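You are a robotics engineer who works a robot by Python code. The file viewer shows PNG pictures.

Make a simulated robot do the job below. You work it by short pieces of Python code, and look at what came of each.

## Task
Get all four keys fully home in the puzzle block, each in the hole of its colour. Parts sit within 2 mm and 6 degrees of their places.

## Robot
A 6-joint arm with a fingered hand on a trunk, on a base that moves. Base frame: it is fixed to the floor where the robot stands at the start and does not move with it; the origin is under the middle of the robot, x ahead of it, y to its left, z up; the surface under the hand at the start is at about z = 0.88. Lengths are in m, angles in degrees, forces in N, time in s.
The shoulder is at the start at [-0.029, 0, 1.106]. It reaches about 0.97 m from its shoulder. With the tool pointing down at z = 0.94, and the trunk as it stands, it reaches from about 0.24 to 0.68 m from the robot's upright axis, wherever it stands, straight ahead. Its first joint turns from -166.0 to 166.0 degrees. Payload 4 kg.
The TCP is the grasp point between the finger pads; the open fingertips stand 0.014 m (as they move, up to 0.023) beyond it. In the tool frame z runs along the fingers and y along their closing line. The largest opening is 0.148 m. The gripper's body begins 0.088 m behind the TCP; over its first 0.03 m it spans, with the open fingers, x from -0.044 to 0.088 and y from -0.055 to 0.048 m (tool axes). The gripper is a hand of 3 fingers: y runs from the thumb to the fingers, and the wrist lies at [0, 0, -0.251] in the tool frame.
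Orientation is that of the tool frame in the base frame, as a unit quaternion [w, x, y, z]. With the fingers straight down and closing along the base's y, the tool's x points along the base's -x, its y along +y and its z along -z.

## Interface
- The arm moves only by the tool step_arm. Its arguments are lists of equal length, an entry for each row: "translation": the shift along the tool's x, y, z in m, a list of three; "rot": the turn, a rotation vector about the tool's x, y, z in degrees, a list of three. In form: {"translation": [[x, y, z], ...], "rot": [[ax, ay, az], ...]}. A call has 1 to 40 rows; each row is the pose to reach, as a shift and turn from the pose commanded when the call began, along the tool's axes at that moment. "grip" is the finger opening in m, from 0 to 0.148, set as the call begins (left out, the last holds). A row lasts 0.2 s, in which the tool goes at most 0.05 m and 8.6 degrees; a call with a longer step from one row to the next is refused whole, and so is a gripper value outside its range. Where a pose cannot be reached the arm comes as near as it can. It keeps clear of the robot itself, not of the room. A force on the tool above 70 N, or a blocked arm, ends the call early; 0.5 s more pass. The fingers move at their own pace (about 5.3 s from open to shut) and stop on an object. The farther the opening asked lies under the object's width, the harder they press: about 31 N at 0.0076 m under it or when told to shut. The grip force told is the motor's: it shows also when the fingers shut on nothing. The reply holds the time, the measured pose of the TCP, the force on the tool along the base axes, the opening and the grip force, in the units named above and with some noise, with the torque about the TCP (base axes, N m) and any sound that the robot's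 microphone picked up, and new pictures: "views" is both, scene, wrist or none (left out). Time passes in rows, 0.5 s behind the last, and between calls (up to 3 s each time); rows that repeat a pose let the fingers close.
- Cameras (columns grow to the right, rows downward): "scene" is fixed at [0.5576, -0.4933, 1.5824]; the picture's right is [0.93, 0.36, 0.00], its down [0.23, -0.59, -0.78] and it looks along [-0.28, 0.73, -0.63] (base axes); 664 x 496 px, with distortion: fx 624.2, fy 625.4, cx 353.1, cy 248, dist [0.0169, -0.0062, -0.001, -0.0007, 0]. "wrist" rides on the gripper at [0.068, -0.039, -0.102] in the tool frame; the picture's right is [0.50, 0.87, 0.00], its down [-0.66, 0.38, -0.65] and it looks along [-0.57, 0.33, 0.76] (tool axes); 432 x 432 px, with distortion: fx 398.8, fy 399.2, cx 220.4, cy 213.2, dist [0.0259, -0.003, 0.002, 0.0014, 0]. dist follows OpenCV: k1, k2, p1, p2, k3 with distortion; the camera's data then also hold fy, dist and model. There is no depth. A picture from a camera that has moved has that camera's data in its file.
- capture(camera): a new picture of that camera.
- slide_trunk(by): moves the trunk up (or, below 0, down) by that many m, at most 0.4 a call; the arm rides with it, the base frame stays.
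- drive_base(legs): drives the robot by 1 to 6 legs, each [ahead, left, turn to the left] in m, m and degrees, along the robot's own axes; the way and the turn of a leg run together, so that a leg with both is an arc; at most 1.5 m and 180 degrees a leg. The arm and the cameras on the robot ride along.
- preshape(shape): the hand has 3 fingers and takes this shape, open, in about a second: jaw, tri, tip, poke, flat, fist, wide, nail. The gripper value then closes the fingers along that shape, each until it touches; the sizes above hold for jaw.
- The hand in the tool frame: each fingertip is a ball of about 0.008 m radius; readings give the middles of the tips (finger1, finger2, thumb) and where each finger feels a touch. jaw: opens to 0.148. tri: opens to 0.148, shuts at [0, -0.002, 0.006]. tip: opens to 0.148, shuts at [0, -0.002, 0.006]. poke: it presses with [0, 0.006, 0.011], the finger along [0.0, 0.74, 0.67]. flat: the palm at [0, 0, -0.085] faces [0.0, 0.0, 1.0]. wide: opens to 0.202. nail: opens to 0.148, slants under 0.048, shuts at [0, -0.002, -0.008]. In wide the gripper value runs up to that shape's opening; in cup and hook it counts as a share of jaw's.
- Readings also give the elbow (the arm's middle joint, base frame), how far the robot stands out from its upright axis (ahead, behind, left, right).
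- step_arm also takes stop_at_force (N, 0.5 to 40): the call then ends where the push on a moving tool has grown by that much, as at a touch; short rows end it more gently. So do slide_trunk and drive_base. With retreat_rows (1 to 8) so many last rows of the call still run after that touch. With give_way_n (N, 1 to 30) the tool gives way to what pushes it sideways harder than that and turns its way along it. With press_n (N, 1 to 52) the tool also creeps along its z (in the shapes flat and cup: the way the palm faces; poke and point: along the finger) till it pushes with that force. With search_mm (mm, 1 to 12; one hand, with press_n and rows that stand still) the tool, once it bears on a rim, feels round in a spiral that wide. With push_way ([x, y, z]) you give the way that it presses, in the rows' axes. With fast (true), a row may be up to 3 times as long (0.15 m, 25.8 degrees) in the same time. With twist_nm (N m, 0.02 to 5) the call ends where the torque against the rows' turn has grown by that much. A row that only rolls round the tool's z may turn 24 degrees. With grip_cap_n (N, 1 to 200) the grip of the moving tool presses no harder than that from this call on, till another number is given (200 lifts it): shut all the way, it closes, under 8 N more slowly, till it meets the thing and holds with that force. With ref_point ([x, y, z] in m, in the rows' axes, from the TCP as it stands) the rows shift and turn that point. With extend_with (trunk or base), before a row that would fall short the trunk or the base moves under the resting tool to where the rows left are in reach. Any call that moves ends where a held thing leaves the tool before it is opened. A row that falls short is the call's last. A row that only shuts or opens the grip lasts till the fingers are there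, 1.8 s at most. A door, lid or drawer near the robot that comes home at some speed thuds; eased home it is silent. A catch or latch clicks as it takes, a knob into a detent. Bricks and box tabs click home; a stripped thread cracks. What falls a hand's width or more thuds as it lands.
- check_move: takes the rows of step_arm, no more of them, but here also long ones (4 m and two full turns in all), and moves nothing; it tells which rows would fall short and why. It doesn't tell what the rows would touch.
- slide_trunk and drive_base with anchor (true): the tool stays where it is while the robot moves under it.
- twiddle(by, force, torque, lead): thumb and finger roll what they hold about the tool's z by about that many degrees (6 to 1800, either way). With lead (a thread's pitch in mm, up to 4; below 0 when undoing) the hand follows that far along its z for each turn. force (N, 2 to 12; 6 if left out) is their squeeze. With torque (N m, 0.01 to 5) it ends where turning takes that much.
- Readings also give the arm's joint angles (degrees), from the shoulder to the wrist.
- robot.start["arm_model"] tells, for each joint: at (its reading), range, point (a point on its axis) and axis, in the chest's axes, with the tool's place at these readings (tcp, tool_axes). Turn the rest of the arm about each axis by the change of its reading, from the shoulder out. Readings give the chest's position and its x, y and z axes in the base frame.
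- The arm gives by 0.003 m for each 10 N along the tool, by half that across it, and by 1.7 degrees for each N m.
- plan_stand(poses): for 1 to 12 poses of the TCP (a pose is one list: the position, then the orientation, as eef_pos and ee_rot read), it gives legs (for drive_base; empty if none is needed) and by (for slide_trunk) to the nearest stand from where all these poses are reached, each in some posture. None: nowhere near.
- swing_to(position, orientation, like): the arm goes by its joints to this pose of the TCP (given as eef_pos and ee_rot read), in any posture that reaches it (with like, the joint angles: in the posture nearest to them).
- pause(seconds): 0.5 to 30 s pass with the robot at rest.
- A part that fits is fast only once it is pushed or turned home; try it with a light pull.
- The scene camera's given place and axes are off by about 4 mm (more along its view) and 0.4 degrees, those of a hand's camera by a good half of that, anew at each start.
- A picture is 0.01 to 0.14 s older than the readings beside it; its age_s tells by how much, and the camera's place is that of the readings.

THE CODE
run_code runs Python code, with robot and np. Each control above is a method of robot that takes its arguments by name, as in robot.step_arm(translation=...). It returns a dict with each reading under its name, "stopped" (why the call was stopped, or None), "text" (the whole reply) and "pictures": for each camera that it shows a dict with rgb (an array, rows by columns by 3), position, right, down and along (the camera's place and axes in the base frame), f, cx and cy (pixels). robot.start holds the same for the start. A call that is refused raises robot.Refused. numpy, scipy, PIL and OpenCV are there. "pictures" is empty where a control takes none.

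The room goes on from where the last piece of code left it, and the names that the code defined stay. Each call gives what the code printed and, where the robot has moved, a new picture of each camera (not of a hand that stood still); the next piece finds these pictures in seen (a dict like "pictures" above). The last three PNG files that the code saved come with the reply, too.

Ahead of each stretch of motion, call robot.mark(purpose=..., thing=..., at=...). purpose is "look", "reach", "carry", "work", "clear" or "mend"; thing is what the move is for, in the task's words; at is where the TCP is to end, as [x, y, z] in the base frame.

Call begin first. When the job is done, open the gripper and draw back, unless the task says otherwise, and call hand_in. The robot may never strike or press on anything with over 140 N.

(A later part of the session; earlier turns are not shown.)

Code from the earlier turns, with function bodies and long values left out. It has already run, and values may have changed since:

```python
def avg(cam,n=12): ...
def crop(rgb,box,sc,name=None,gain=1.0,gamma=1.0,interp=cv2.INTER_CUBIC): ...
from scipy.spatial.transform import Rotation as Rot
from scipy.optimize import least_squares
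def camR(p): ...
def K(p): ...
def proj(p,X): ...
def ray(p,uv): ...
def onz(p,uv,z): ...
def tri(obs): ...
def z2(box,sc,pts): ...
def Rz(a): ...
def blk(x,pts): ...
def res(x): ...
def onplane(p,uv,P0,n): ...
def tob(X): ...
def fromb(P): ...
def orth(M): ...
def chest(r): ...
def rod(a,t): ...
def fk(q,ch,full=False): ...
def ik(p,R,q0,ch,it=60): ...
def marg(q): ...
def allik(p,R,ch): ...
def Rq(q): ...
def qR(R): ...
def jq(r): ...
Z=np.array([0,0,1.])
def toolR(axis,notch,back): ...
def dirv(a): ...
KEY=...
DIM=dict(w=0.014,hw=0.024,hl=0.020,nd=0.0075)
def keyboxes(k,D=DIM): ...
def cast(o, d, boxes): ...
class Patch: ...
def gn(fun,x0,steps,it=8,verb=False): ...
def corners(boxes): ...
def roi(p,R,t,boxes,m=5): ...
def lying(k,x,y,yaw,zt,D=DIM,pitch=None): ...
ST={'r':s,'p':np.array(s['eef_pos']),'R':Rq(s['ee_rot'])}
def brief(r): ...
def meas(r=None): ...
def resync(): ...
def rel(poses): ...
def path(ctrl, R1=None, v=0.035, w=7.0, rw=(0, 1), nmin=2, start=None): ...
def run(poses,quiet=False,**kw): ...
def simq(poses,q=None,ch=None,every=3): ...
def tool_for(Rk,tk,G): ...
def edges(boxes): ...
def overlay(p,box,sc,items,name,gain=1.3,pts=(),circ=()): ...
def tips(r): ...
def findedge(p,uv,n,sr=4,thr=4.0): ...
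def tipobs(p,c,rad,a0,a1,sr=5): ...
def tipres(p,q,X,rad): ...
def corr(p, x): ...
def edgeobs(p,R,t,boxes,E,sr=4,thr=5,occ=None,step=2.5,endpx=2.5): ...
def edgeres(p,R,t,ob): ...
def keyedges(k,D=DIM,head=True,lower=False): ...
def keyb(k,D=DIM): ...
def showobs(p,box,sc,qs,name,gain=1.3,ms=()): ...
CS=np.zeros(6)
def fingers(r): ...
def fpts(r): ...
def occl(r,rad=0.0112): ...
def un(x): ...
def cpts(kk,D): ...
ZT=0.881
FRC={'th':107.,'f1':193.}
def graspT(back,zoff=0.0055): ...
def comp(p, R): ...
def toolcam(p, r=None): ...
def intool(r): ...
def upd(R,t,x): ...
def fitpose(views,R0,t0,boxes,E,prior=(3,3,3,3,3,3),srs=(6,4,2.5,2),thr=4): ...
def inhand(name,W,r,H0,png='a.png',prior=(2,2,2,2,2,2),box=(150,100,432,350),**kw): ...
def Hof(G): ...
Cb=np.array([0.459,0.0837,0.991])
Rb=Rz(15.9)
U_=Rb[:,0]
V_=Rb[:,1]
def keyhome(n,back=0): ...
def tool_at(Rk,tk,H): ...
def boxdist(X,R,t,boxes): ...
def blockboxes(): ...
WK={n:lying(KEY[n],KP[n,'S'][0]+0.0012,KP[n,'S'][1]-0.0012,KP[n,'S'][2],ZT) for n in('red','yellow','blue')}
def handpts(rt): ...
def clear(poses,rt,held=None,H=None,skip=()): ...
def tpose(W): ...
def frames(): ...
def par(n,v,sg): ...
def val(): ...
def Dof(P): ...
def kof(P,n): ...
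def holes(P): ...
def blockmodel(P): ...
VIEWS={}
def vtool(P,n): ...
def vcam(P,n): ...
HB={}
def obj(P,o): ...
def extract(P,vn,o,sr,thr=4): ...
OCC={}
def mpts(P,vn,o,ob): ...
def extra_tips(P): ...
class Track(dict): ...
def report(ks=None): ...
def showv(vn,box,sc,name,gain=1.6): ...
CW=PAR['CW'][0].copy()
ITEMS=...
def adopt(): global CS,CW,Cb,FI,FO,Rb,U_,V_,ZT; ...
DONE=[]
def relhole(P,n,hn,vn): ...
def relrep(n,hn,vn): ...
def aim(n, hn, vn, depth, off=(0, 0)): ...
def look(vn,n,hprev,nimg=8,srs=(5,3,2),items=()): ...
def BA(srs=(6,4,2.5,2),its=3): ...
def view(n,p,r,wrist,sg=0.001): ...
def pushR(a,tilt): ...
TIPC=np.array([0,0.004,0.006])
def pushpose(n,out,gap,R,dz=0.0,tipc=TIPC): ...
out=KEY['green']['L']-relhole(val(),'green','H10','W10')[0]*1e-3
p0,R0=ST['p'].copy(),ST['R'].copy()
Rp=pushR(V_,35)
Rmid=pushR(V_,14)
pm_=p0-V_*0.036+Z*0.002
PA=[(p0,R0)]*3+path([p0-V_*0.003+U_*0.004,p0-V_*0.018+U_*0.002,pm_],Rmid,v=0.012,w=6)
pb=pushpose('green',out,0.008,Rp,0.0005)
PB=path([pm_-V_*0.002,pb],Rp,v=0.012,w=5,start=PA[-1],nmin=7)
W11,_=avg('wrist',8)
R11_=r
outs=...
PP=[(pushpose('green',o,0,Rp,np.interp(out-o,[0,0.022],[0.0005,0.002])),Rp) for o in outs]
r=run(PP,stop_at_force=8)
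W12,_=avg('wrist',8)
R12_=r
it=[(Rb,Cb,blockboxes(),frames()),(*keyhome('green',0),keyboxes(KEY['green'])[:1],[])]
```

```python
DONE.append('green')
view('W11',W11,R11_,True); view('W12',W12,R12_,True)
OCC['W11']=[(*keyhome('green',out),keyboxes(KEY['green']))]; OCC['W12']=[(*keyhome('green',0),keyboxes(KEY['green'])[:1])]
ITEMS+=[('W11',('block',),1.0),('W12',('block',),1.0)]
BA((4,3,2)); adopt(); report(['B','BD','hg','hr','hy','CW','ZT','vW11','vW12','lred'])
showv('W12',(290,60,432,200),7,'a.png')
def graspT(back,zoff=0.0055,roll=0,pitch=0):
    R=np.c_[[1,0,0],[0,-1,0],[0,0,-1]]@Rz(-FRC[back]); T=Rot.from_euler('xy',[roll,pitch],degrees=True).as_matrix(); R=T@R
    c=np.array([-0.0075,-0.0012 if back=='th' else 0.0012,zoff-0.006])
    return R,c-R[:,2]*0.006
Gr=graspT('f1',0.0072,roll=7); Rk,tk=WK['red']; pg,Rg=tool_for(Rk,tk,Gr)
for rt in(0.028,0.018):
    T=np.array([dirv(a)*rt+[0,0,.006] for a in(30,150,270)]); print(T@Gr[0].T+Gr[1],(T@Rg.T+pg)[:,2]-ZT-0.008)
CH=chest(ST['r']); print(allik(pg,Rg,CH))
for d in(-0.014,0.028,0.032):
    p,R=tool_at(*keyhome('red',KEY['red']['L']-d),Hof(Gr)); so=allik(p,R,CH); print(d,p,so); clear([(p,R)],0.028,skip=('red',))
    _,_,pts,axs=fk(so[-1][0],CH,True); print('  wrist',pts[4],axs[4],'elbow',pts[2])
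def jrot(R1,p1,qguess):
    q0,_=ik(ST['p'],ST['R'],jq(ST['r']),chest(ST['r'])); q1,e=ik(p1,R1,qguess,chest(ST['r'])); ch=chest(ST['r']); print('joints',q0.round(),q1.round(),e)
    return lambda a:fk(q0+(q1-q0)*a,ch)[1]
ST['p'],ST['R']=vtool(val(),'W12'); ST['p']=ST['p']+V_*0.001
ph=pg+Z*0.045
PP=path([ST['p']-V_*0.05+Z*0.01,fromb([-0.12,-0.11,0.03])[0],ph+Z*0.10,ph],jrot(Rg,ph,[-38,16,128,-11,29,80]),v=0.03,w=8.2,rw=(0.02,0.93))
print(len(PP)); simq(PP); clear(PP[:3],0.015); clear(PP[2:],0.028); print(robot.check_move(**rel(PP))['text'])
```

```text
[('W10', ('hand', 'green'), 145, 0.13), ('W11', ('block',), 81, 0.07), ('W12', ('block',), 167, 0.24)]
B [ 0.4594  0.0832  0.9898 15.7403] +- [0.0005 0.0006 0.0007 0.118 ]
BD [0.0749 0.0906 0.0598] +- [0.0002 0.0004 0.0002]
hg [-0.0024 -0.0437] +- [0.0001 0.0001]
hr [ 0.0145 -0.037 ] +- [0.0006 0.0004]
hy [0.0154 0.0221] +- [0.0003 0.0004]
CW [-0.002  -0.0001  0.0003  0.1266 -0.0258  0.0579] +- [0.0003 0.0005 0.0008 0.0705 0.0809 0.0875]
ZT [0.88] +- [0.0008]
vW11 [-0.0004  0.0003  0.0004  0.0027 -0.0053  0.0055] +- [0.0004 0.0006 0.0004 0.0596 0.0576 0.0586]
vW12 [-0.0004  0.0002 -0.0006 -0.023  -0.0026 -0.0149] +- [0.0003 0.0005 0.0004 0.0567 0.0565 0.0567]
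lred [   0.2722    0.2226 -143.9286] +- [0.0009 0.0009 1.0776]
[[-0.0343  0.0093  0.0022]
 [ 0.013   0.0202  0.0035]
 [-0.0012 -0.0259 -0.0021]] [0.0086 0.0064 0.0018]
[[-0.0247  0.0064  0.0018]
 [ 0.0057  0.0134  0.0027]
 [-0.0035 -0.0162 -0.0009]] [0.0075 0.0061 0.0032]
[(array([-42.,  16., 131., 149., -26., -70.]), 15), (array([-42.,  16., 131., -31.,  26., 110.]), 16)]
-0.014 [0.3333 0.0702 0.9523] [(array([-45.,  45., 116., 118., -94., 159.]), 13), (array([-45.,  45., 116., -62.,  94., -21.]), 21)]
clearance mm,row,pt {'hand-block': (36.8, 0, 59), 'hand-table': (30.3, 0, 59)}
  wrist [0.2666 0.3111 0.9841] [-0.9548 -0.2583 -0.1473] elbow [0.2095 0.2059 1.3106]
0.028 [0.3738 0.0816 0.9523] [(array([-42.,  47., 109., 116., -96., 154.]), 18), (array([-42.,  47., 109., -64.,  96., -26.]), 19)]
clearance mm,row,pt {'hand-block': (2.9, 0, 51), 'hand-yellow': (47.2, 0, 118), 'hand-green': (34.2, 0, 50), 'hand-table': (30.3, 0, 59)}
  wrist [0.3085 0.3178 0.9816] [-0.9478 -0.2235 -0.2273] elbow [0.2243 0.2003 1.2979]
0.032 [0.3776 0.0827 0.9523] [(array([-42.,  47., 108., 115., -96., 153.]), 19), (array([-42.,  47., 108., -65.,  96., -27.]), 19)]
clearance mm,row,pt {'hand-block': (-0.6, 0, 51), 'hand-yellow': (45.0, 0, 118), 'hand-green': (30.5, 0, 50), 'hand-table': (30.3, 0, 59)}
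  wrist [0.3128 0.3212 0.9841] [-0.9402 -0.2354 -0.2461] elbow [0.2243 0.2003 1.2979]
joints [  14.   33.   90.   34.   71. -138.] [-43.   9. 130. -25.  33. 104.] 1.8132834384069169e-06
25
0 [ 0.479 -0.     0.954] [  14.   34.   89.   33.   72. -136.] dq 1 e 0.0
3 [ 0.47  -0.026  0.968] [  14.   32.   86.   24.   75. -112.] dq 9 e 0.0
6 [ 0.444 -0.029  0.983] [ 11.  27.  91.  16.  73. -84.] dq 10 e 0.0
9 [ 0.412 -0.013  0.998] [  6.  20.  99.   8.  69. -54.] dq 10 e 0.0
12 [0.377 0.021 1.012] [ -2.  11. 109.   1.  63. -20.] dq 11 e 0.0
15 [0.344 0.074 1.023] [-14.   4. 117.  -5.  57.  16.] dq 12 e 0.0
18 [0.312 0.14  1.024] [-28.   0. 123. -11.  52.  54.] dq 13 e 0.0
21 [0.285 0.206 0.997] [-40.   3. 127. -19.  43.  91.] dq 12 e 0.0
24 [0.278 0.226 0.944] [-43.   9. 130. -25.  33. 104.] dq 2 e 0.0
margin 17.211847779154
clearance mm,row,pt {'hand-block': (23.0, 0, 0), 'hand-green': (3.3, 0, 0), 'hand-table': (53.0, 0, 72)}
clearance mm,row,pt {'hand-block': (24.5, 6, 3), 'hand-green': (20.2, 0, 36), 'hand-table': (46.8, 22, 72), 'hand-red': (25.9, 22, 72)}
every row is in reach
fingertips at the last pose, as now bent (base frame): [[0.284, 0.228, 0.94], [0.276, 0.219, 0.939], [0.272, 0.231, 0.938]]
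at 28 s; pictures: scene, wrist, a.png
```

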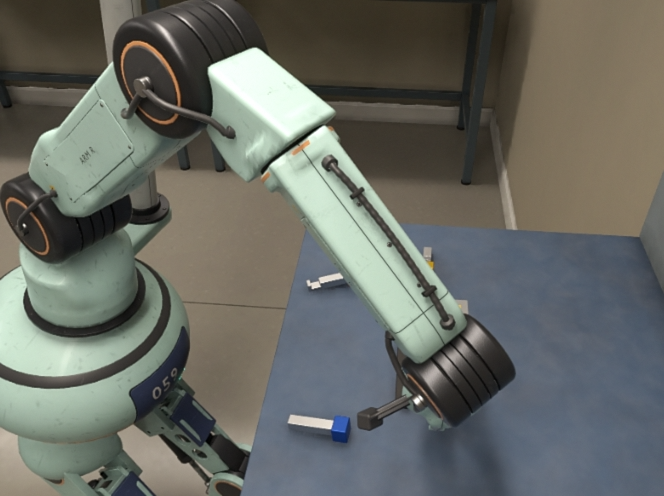

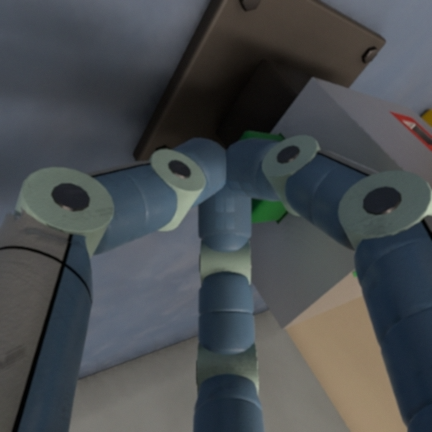

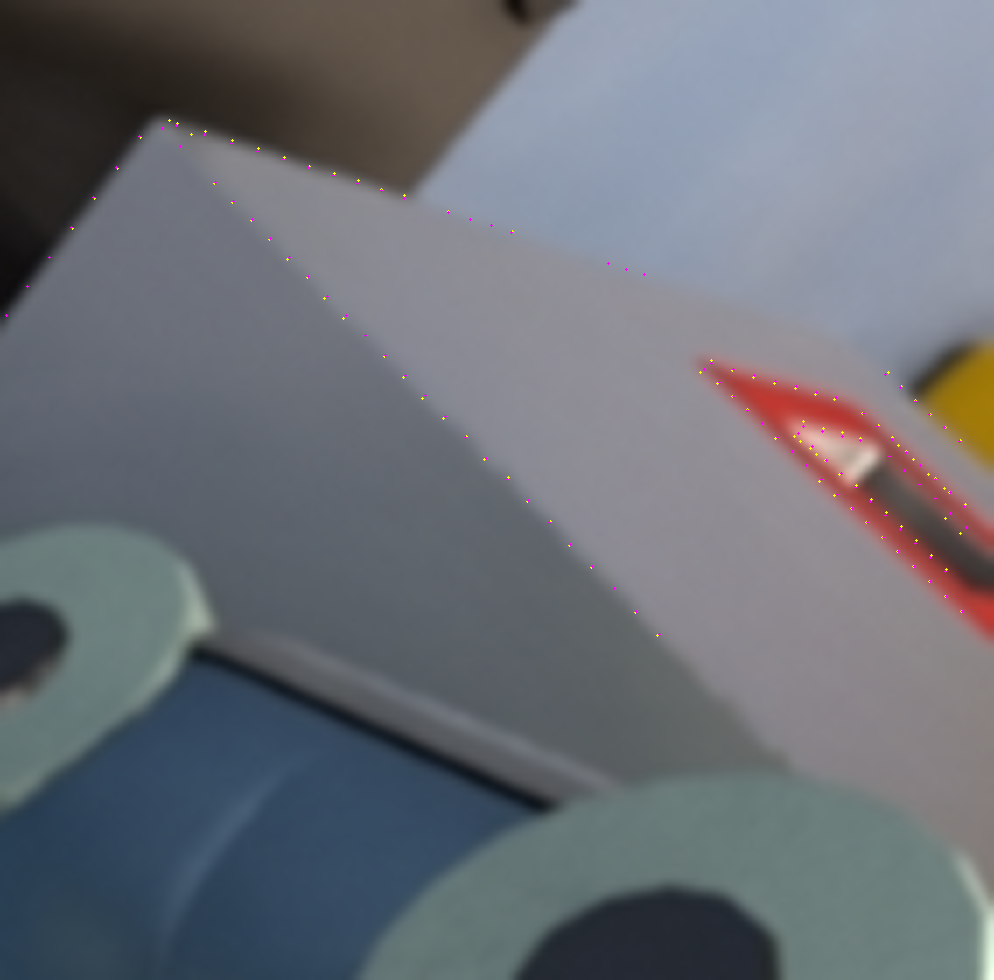

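```python
Gr=graspT('f1',0.0062,roll=4); pg,Rg=tool_for(*WK['red'],Gr); ph=pg+Z*0.04
PP=path([ST['p']-V_*0.055+Z*0.01,fromb([-0.125,-0.115,0.03])[0],ph+Z*0.10,ph],jrot(Rg,ph,[-38,16,128,-11,29,80]),v=0.03,w=8.2,rw=(0.02,0.93))
robot.mark(purpose='reach',thing='red key',at=pg.tolist())
r=run(PP,grip=0.042)
W13,_=avg('wrist',8); S13,_=avg('scene',4); R13_=r
view('W13',W13,r,True); ITEMS.append(('W13',('lie','red'),1)); BA((8,5,3,2)); adopt(); report(['lred','kred','vW13','ZT'])
showv('W13',(40,40,300,280),4,'a.png')
overlay(corr(S13,CS),(390,280,490,410),8,[(*keyhome('green'),keyboxes(KEY['green'])[:1],[])],'b.png')
```

```text
joints [  14.   33.   90.   34.   71. -138.] [-41.  10. 130. -19.  31.  98.] 2.4713351668954895e-08
stopped: None; time_s: 33.5; eef_pos: [0.2772, 0.226, 0.9393]; ee_rot: [0.027, 0.909, 0.414, 0.043]; contact_force: [-0.1, -0.1, 0.7]; wrist_torque: [0.0, -0.01, 0.05]; finger_gap: 0.0406; grasp_force: 0.1; fingertips: [[0.0249, 0.0139, 0.0056], [-0.0253, 0.0152, 0.0063], [-0.0004, -0.0291, 0.0057]]; joint angles: [-40.8, 9.5, 0.0, 130.4, -19.5, 31.0, 97.9]; joints allow a turn about the tool's z of: [70.0, -270.0]; robot x, y, heading: [0.0, 0.0003, 0.1]; chest position: [-0.0595, 0.0001, 1.1104]
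  off target mm [-1.1 -0.1  0.8] deg [-0.06  0.04  0.05]
[('W11', ('block',), 81, 0.07), ('W12', ('block',), 167, 0.23), ('W13', ('lie', 'red'), 187, 0.24)]
lred [   0.2733    0.2236 -144.4534] +- [0.0006 0.0006 0.1799]
kred [0.0663 0.0452 0.0608] +- [0.0004 0.0004 0.0004]
vW13 [-0.0009 -0.0007  0.0002 -0.0129  0.0069  0.0011] +- [0.0007 0.0008 0.0006 0.0596 0.0596 0.0599]
ZT [0.8797] +- [0.0008]
at 33 s; pictures: scene, wrist, a.png, b.png
```

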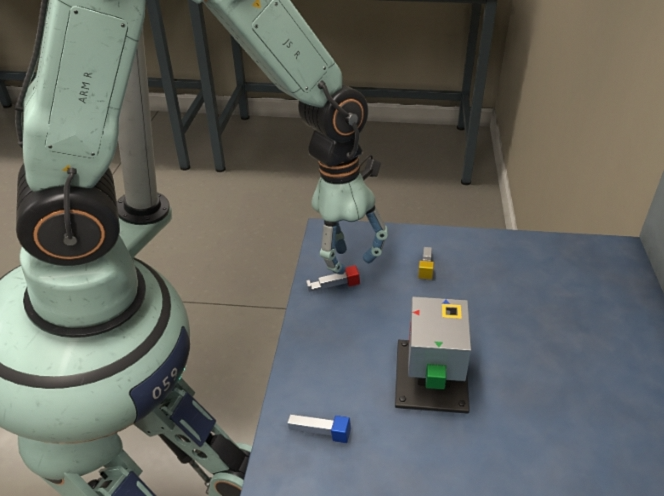

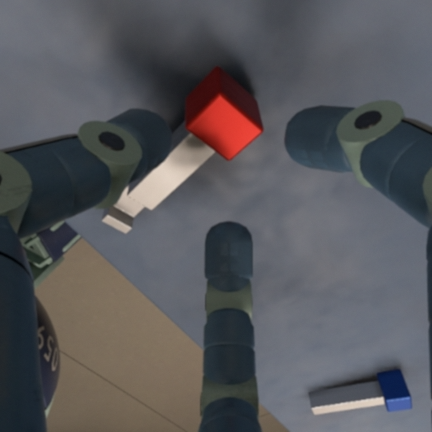

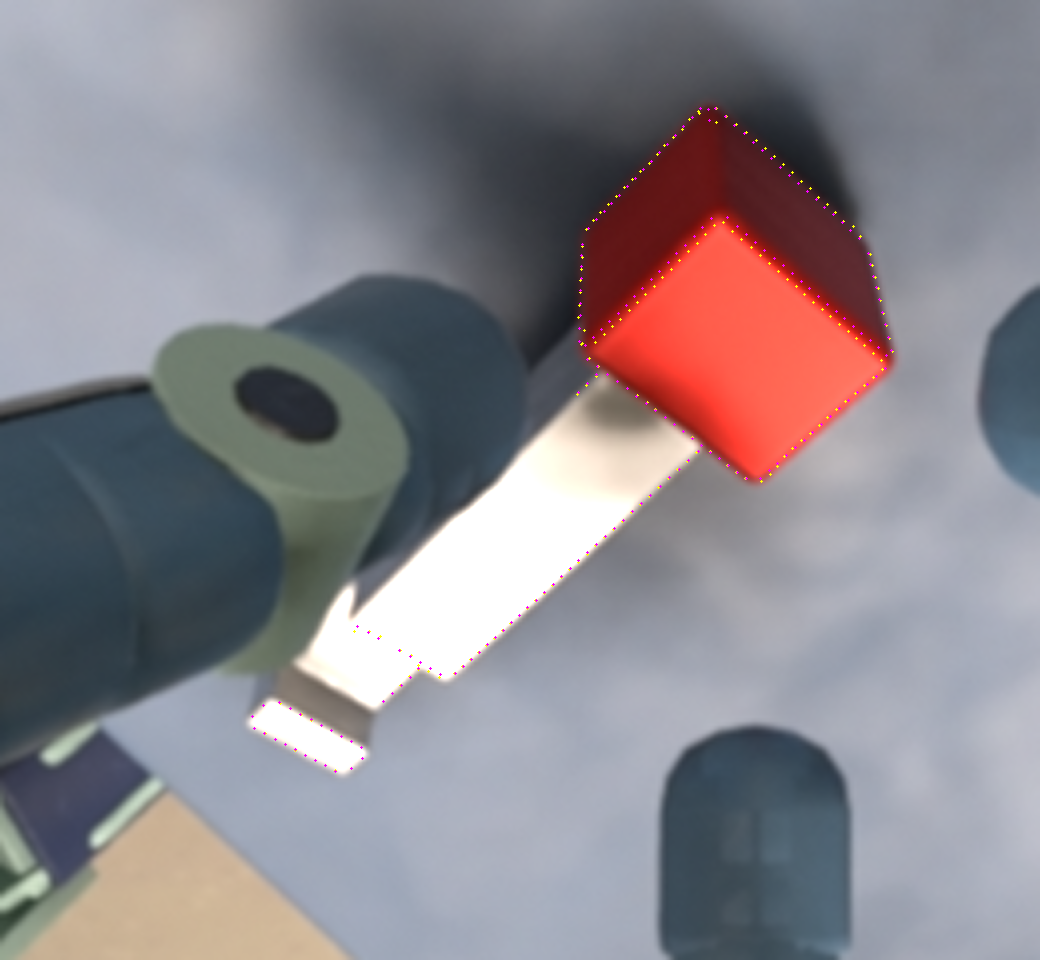

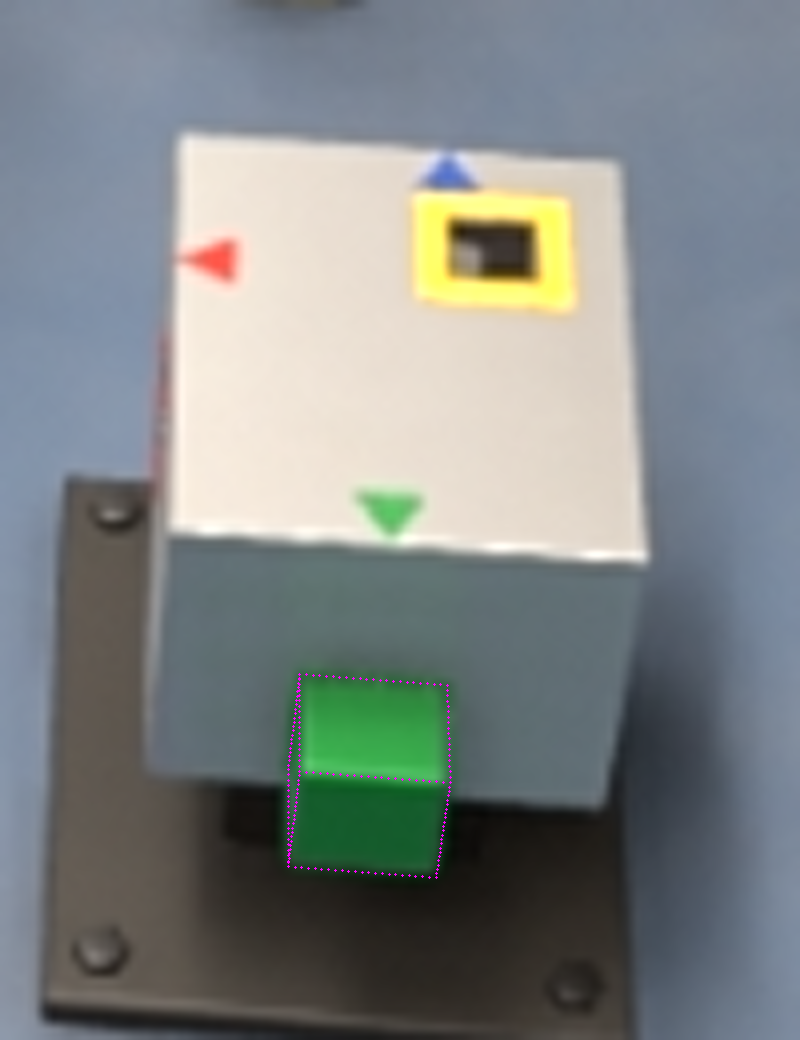

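```python
ST['p'],ST['R']=vtool(val(),'W13'); pg,Rg=tool_for(*WK['red'],Gr)
robot.mark(purpose='reach',thing='red key',at=pg.tolist())
r=run(path([pg+[0,0,0.02],pg],Rg,v=0.012))
W14,_=avg('wrist',4); R14_=r; view('W14',W14,r,True); ITEMS.append(('W14',('lie','red'),1)); BA((6,3,2)); adopt(); report(['lred','vW14'])
pg,Rg=tool_for(*WK['red'],Gr); err=pg-vtool(val(),'W14')[0]; print('err',err*1e3)
if np.linalg.norm(err)<0.003:
    r=run([(ST['p']+err*0.7,ST['R'])]*5,grip=0.0,grip_cap_n=24)
    W15,_=avg('wrist',4); R15_=r
    Hr=inhand('red',W15,r,Hof(Gr),box=(30,100,330,350))
```

```text
stopped: None; time_s: 35.0; eef_pos: [0.2797, 0.2265, 0.8978]; ee_rot: [0.027, 0.91, 0.41, 0.044]; contact_force: [-0.8, -0.2, 0.4]; wrist_torque: [0.02, 0.01, 0.04]; finger_gap: 0.0406; grasp_force: 0.1; fingertips: [[0.0249, 0.0139, 0.0056], [-0.0253, 0.0152, 0.0063], [-0.0004, -0.0291, 0.0057]]; joint angles: [-40.0, 15.3, 0.0, 131.3, -23.9, 24.7, 102.5]; joints allow a turn about the tool's z of: [70.0, -270.0]; robot x, y, heading: [0.0, 0.0003, 0.1]; chest position: [-0.0594, 0.0002, 1.1104]
  off target mm [ 0.3 -0.5 -0.5] deg [ 0.03 -0.09  0.11]
[('W12', ('block',), 166, 0.24), ('W13', ('lie', 'red'), 188, 0.2), ('W14', ('lie', 'red'), 250, 0.3)]
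lred [   0.2734    0.224  -144.5223] +- [0.0005 0.0005 0.1373]
vW14 [-0.0002 -0.0006  0.0007 -0.0294  0.01   -0.0029] +- [0.0006 0.0006 0.0004 0.0584 0.058  0.0568]
err [-0.2895 -0.2067 -0.1155]
stopped: None; time_s: 37.0; eef_pos: [0.2795, 0.2264, 0.8978]; ee_rot: [0.027, 0.911, 0.41, 0.044]; contact_force: [-0.3, -0.3, -0.2]; mean force: [0.15, 0.19, -0.03]; wrist_torque: [0.02, -0.02, -0.01]; finger_gap: 0.023; grasp_force: 23.9; fingertips: [[0.0155, 0.0078, 0.0049], [-0.0153, 0.0089, 0.0054], [0.0, -0.0172, 0.0056]]; touch: [[0.0099, 0.0074, 0.0046], [-0.0123, 0.0079, 0.0052], [-0.001, -0.0129, 0.0055]]; joint angles: [-40.0, 15.3, 0.0, 131.3, -23.9, 24.7, 102.6]; joints allow a turn about the tool's z of: [70.0, -270.0]; robot x, y, heading: [0.0, 0.0003, 0.1]; chest position: [-0.0594, 0.0002, 1.1104]
  off target mm [ 0.3 -0.5 -0.4] deg [ 0.03 -0.08  0.06]
in hand: change mm/deg [ 1.08  2.04 -0.02 -0.16  3.38  1.47] n 204 med 0.25
at 37 s; pictures: scene, wrist, a.png
```

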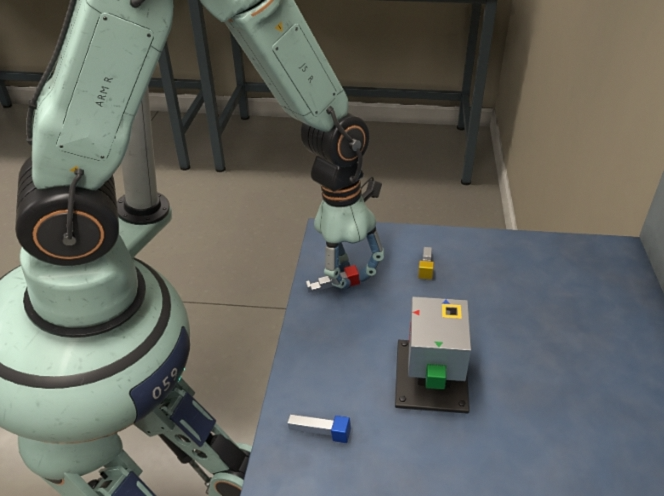

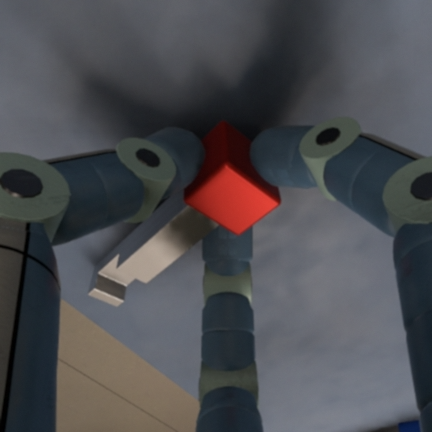

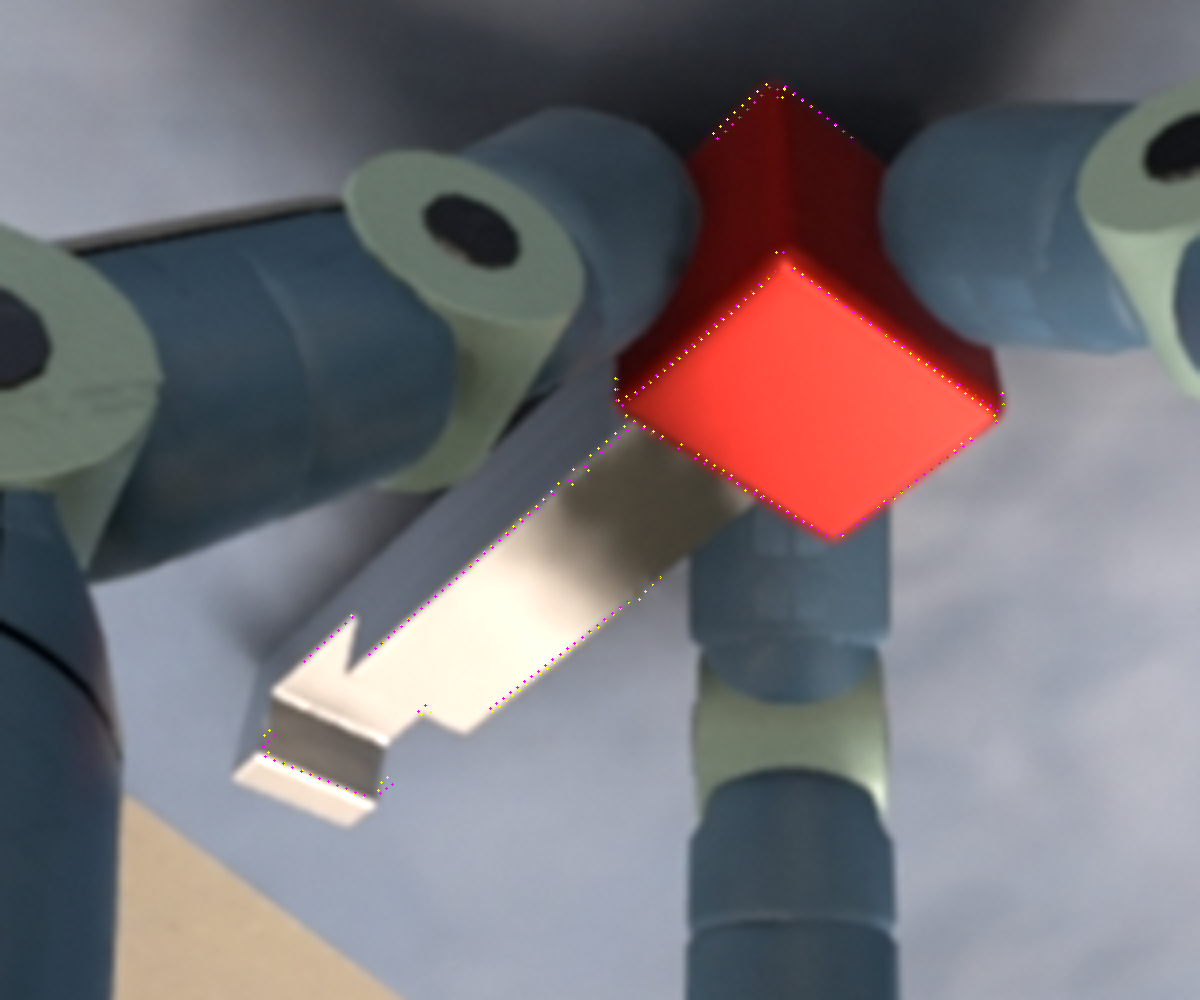

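```python
def pnp(W,H0,X,uv):
    p=toolcam(W)
    def rs(x):
        R,t=upd(*H0,x); return (proj(p,np.array(X)@R.T+t)-uv).ravel()
    f=least_squares(rs,np.zeros(6)); print('pnp',f.x.round(2),f.fun.std().round(2)); return upd(*H0,f.x)
def inhand(name,W,r,H0,png='a.png',prior=(2,2,2,2,2,2),box=(30,100,432,350),srs=(4,3,2,2)):
    k=KEY[name]; p=toolcam(W); E=keyedges(k,lower=True); w=DIM['w']/2
    if k['n0']: E+=[((k['n0'],-w,w),(k['n0'],w,w)),((k['n1'],-w,w),(k['n1'],w,w))]
    R,t,x,obs,f=fitpose([(p,occl(intool(r)))],*H0,keyb(k),E,prior,srs=srs)
    print('in hand: change mm/deg',x.round(2),'n',len(obs[0][0]),'med',np.median(np.abs(f.fun)).round(2))
    if png: showobs(p,box,3.5,[obs[0][2]],png,gain=1.4,ms=[proj(p,obs[0][0]@R.T+t)])
    return R,t
k=KEY['red']; w=DIM['w']/2; h=DIM['hw']/2-0.0004; hl=DIM['hl']-0.0004
Hr=pnp(W15,Hof(Gr),[(k['L'],-w,w),(k['L'],w,w),(k['n0'],w,w),(-.0004,h,h),(-hl,h,h),(-hl,-h,h),(-hl,-h,-h)],z2((30,100),4,[(231,777),(350,829),(467,736),(834,543),(1003,414),(782,255),(776,80)]))
Hr=inhand('red',W15,R15_,Hr)
ST['p'],ST['R']=vtool(val(),'W14')
pe,Re=tool_at(*keyhome('red',KEY['red']['L']+0.012),Hr); eb=tob(pe); print(tob(ST['p']),eb)
PP=path([ST['p']+Z*0.09,fromb([-0.135,0.10,0.02])[0],fromb([-0.165,eb[1],eb[2]+0.01])[0],pe],jrot(Re,pe,[-45,45,116,-62,94,-21]),v=0.025,w=7.5,rw=(0.1,0.92))
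print(len(PP)); simq(PP,every=2); clear(PP,0.018,'red',Hr); clear(PP[3:-3],0.018,'red',Hr); print(robot.check_move(**rel(PP))['text'])
```

```text
pnp [0.44 0.78 2.13 1.13 1.16 0.69] 0.36
in hand: change mm/deg [ 0.86  0.47 -1.08 -1.44 -0.35 -0.39] n 274 med 0.28
[-0.1348  0.1869 -0.0912] [-0.1243  0.0195 -0.0364]
joints [-40.  15. 131. -24.  25. 102.] [-45.  47. 116. -63.  96. -20.] 1.543994786039982e-07
29
0 [0.28  0.228 0.906] [-40.  14. 131. -23.  26. 101.] dq 1 e 0.0
2 [0.281 0.222 0.946] [-40.   9. 130. -19.  33.  96.] dq 4 e 0.0
4 [0.284 0.211 0.972] [-41.   8. 125. -19.  44.  84.] dq 6 e 0.0
6 [0.287 0.198 0.984] [-42.   9. 121. -22.  53.  73.] dq 5 e 0.0
8 [0.29  0.185 0.991] [-43.  12. 119. -25.  60.  62.] dq 5 e 0.0
10 [0.292 0.172 0.994] [-44.  14. 117. -28.  66.  52.] dq 5 e 0.0
12 [0.294 0.158 0.994] [-45.  17. 116. -31.  71.  42.] dq 5 e 0.0
14 [0.295 0.145 0.993] [-45.  20. 115. -35.  75.  33.] dq 5 e 0.0
16 [0.297 0.131 0.99 ] [-46.  23. 115. -39.  79.  23.] dq 5 e 0.0
18 [0.298 0.118 0.987] [-47.  26. 116. -43.  82.  15.] dq 4 e 0.0
20 [0.299 0.104 0.982] [-48.  30. 117. -47.  85.   6.] dq 4 e 0.0
22 [0.301 0.091 0.976] [-48.  34. 118. -51.  88.  -2.] dq 4 e 0.0
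24 [0.305 0.078 0.969] [-48.  39. 119. -56.  91.  -9.] dq 4 e 0.0
26 [0.316 0.069 0.96 ] [-47.  44. 119. -60.  95. -17.] dq 4 e 0.0
28 [0.335 0.069 0.953] [-45.  47. 116. -63.  96. -20.] dq 1 e 0.0
margin 16.128596070137547
clearance mm,row,pt {'hand-table': (11.3, 0, 72), 'key-table': (8.2, 0, 30), 'key-block': (12.0, 28, 30), 'hand-block': (40.0, 28, 59), 'key-green': (40.1, 28, 31)}
clearance mm,row,pt {'key-block': (35.4, 22, 31), 'hand-table': (53.5, 22, 59)}
every row is in reach
fingertips at the last pose, as now bent (base frame): [[0.319, 0.059, 0.948], [0.348, 0.068, 0.94], [0.339, 0.063, 0.969]]
at 37 s; pictures: scene, wrist, a.png
```

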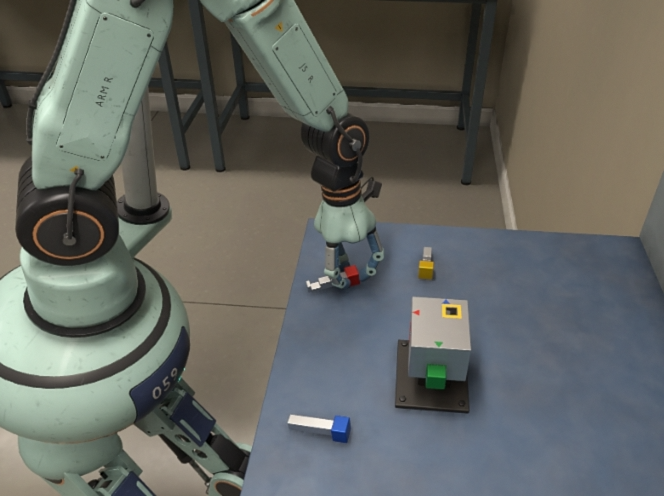

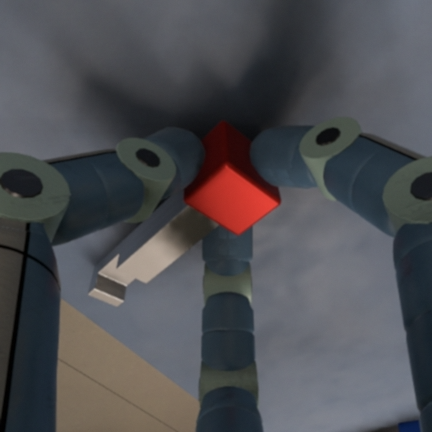

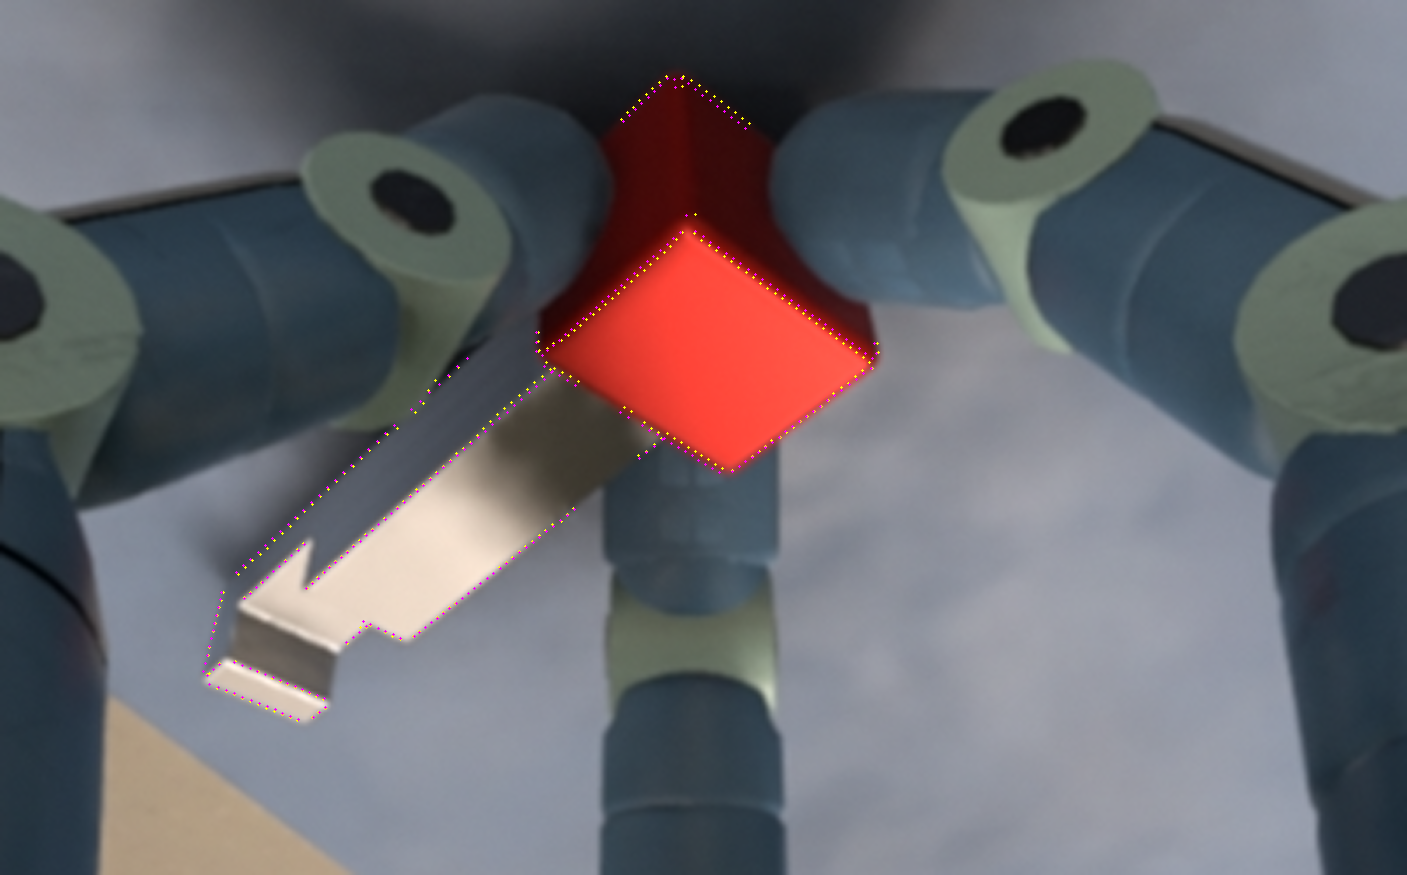

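```python
robot.mark(purpose='carry',thing='red key',at=pe.tolist())
r=run(PP)
W16,_=avg('wrist',8); S16,_=avg('scene',6); R16_=r
Hr=inhand('red',W16,r,Hr,png=None); pt,Rt=tpose(W16)
it=[(Rb,Cb,blockboxes(),frames()),(Rt@Hr[0],pt+Rt@Hr[1],keyboxes(KEY['red']),[])]
overlay(corr(W16,CW),(0,100,300,432),3.5,it,'a.png',gain=1.3)
overlay(corr(S16,CS),(280,270,480,400),6,it,'b.png',gain=1.3)
```

```text
stopped: None; time_s: 43.3; eef_pos: [0.3332, 0.0672, 0.9532]; ee_rot: [0.021, -0.184, 0.71, -0.679]; contact_force: [0.5, -0.7, -0.5]; wrist_torque: [0.01, 0.0, -0.02]; finger_gap: 0.0232; grasp_force: 24.4; fingertips: [[0.0152, 0.0086, 0.0042], [-0.0153, 0.0089, 0.0054], [0.0, -0.0172, 0.0056]]; touch: [[0.0102, 0.0079, 0.005], [-0.0129, 0.008, 0.005], [-0.0004, -0.0113, 0.0054]]; joint angles: [-44.8, 46.5, 0.0, 116.4, -62.5, 96.1, -19.7]; joints allow a turn about the tool's z of: [190.0, -150.0]; robot x, y, heading: [0.0, 0.0003, 0.1]; chest position: [-0.0595, 0.0002, 1.1104]
  off target mm [-2.  -2.1  0.1] deg [ 0.05  0.08 -0.19]
in hand: change mm/deg [-0.53  0.22  0.39 -0.26 -0.74 -0.39] n 293 med 0.19
at 43 s; pictures: scene, wrist, a.png, b.png
```

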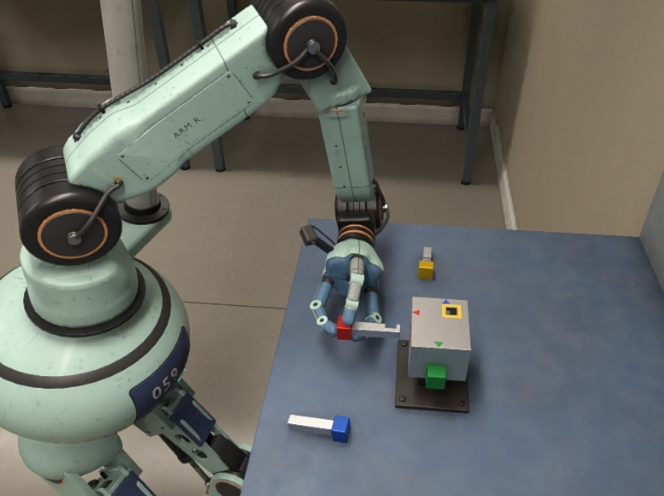

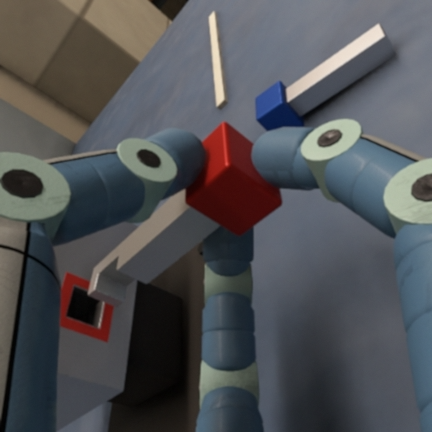

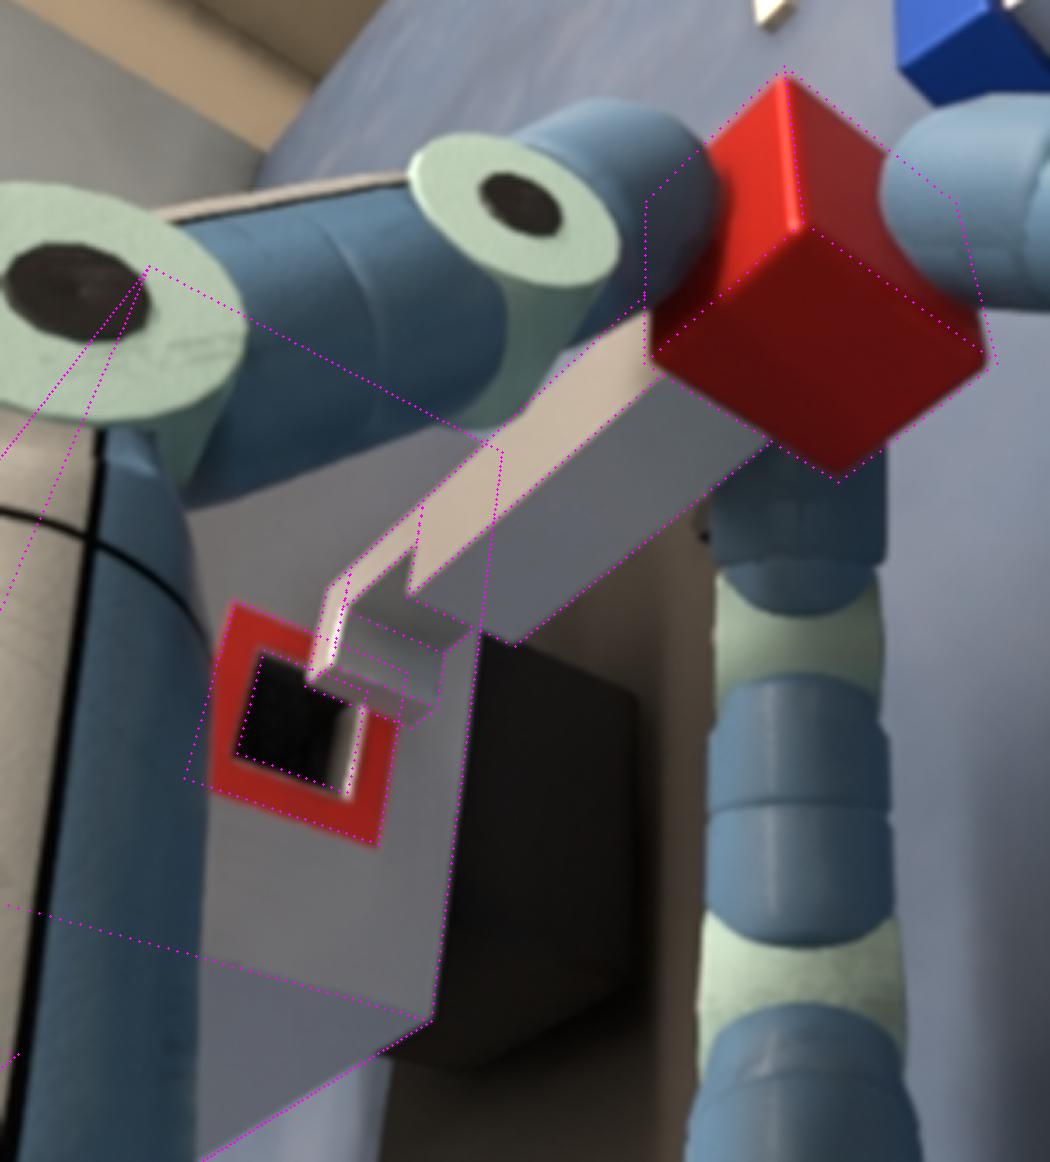

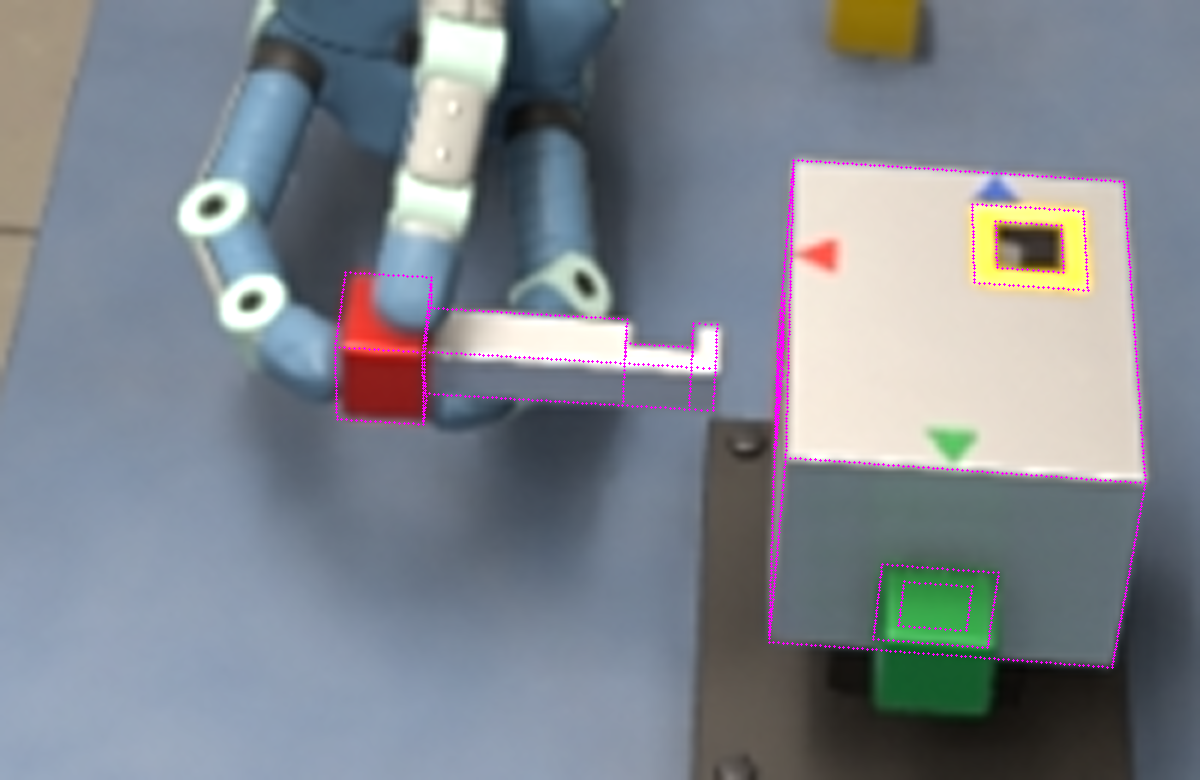

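```python
_extract=extract
def extract(P,vn,o,sr,thr=4):
    ob=_extract(P,vn,o,sr,thr)
    if not VIEWS[vn][2] and vn!='S0' and len(ob[0]):
        R,t,_,E=obj(P,o); I,Uu,N,q=ob; X=(E[I,0]+Uu[:,None]*(E[I,1]-E[I,0]))@R.T+t; m=~occl(VIEWS[vn][1],0.0135)(vcam(P,vn),X)
        ob=tuple(a[m] for a in ob)
    return ob
def look(vn,n,hprev,nimg=8,srs=(4,3,2),items=(),scene=False):
    W,_=avg('wrist',nimg); view(vn,W,ST['r'],True); hn='H'+vn[1:]
    OCC[vn]=[(*keyhome(d),keyboxes(KEY[d])[:1]) for d in DONE]
    HB[hn]=inhand(n,W,ST['r'],upd(*HB[hprev],val()[hprev]) if isinstance(hprev,str) else hprev,png=None); par(hn,np.zeros(6),3)
    ITEMS.extend([(vn,('block',),1.5),(vn,('hand',n,hn,vn),1)]+[(vn,o,0.5) for o in items])
    if scene:
        S,_=avg('scene',6); view('S'+vn[1:],S,ST['r'],False); OCC['S'+vn[1:]]=OCC[vn]+[(Rb,Cb,blockboxes())]; ITEMS.append(('S'+vn[1:],('hand',n,hn,vn),1.5))
    BA(srs); adopt(); report(['B','v'+vn]); relrep(n,hn,vn); print('tool',tob(vtool(val(),vn)[0])*1e3); return W
W16=look('W16','red',Hr,scene=True); report(['hr','hg','hy','kred','D'])
showv('W16',(40,180,220,410),5,'a.png'); showv('S16',(325,305,420,355),12,'b.png',1.1)
pe,Re=aim('red','H16','W16',-0.0015); print(tob(pe)*1e3)
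robot.mark(purpose='carry',thing='red key',at=pe.tolist())
r=run(path([pe-U_*0.006,pe],Re,v=0.005))
W17=look('W17','red','H16',scene=True); showv('W17',(60,230,160,340),8,'c.png')
```

```text
in hand: change mm/deg [-0.   -0.    0.   -0.   -0.01 -0.  ] n 293 med 0.19
[('W16', ('block',), 89, 0.14), ('W16', ('hand', 'red'), 244, 0.2), ('S16', ('hand', 'red'), 65, 0.3)]
B [ 0.4601  0.0841  0.9895 15.6433] +- [0.0004 0.0004 0.0005 0.0983]
vW16 [ 0.0007  0.0001 -0.0003  0.0029  0.0108  0.0098] +- [0.0005 0.0006 0.0006 0.0582 0.059  0.0574]
tip in hole frame (depth,side,notch side) mm, angles [-14.01   0.17  -2.02  -0.25  -0.46  -0.33] +- [0.27 0.18 0.21 0.28 0.19 0.15]
tool [-126.1147   17.5688  -36.5236]
hr [ 0.0153 -0.0369] +- [0.0002 0.0002]
hg [-0.0024 -0.0437] +- [0.0001 0.0001]
hy [0.0154 0.0223] +- [0.0003 0.0004]
kred [0.0661 0.0454 0.0608] +- [0.0002 0.0002 0.0002]
D [0.0138 0.0237 0.0199 0.0076] +- [0.     0.0001 0.0001 0.0001]
[-113.5645   20.1883  -35.9026]
stopped: None; time_s: 44.6; eef_pos: [0.3451, 0.075, 0.9528]; ee_rot: [0.015, -0.184, 0.713, -0.676]; contact_force: [-0.5, 0.9, -0.5]; wrist_torque: [0.02, 0.02, -0.01]; finger_gap: 0.0232; grasp_force: 24.0; fingertips: [[0.0152, 0.0086, 0.0042], [-0.0153, 0.0089, 0.0054], [0.0, -0.0172, 0.0056]]; touch: [[0.0107, 0.0083, 0.0049], [-0.0124, 0.0076, 0.0052], [-0.0007, -0.0122, 0.0052]]; joint angles: [-44.2, 46.9, 0.0, 113.6, -62.7, 96.7, -22.3]; joints allow a turn about the tool's z of: [190.0, -150.0]; robot x, y, heading: [0.0, 0.0003, 0.1]; chest position: [-0.0594, 0.0002, 1.1104]
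  off target mm [-0.2  2.1 -0.8] deg [ 0.19  0.18 -0.  ]
in hand: change mm/deg [-0.09 -0.14  0.07  0.09 -0.18 -0.07] n 289 med 0.19
[('W17', ('block',), 69, 0.14), ('W17', ('hand', 'red'), 217, 0.19), ('S17', ('hand', 'red'), 59, 0.39)]
B [ 0.4601  0.0841  0.9896 15.6257] +- [0.0004 0.0004 0.0005 0.0937]
vW17 [0.0003 0.0004 0.0001 0.0011 0.0159 0.0181] +- [0.0005 0.0005 0.0005 0.0587 0.0587 0.0573]
tip in hole frame (depth,side,notch side) mm, angles [-0.45  0.96  1.1   0.21  0.05  0.22] +- [0.29 0.2  0.23 0.29 0.2  0.16]
tool [-112.5523   21.2018  -36.692 ]
at 45 s; pictures: scene, wrist, a.png, b.png, c.png
```

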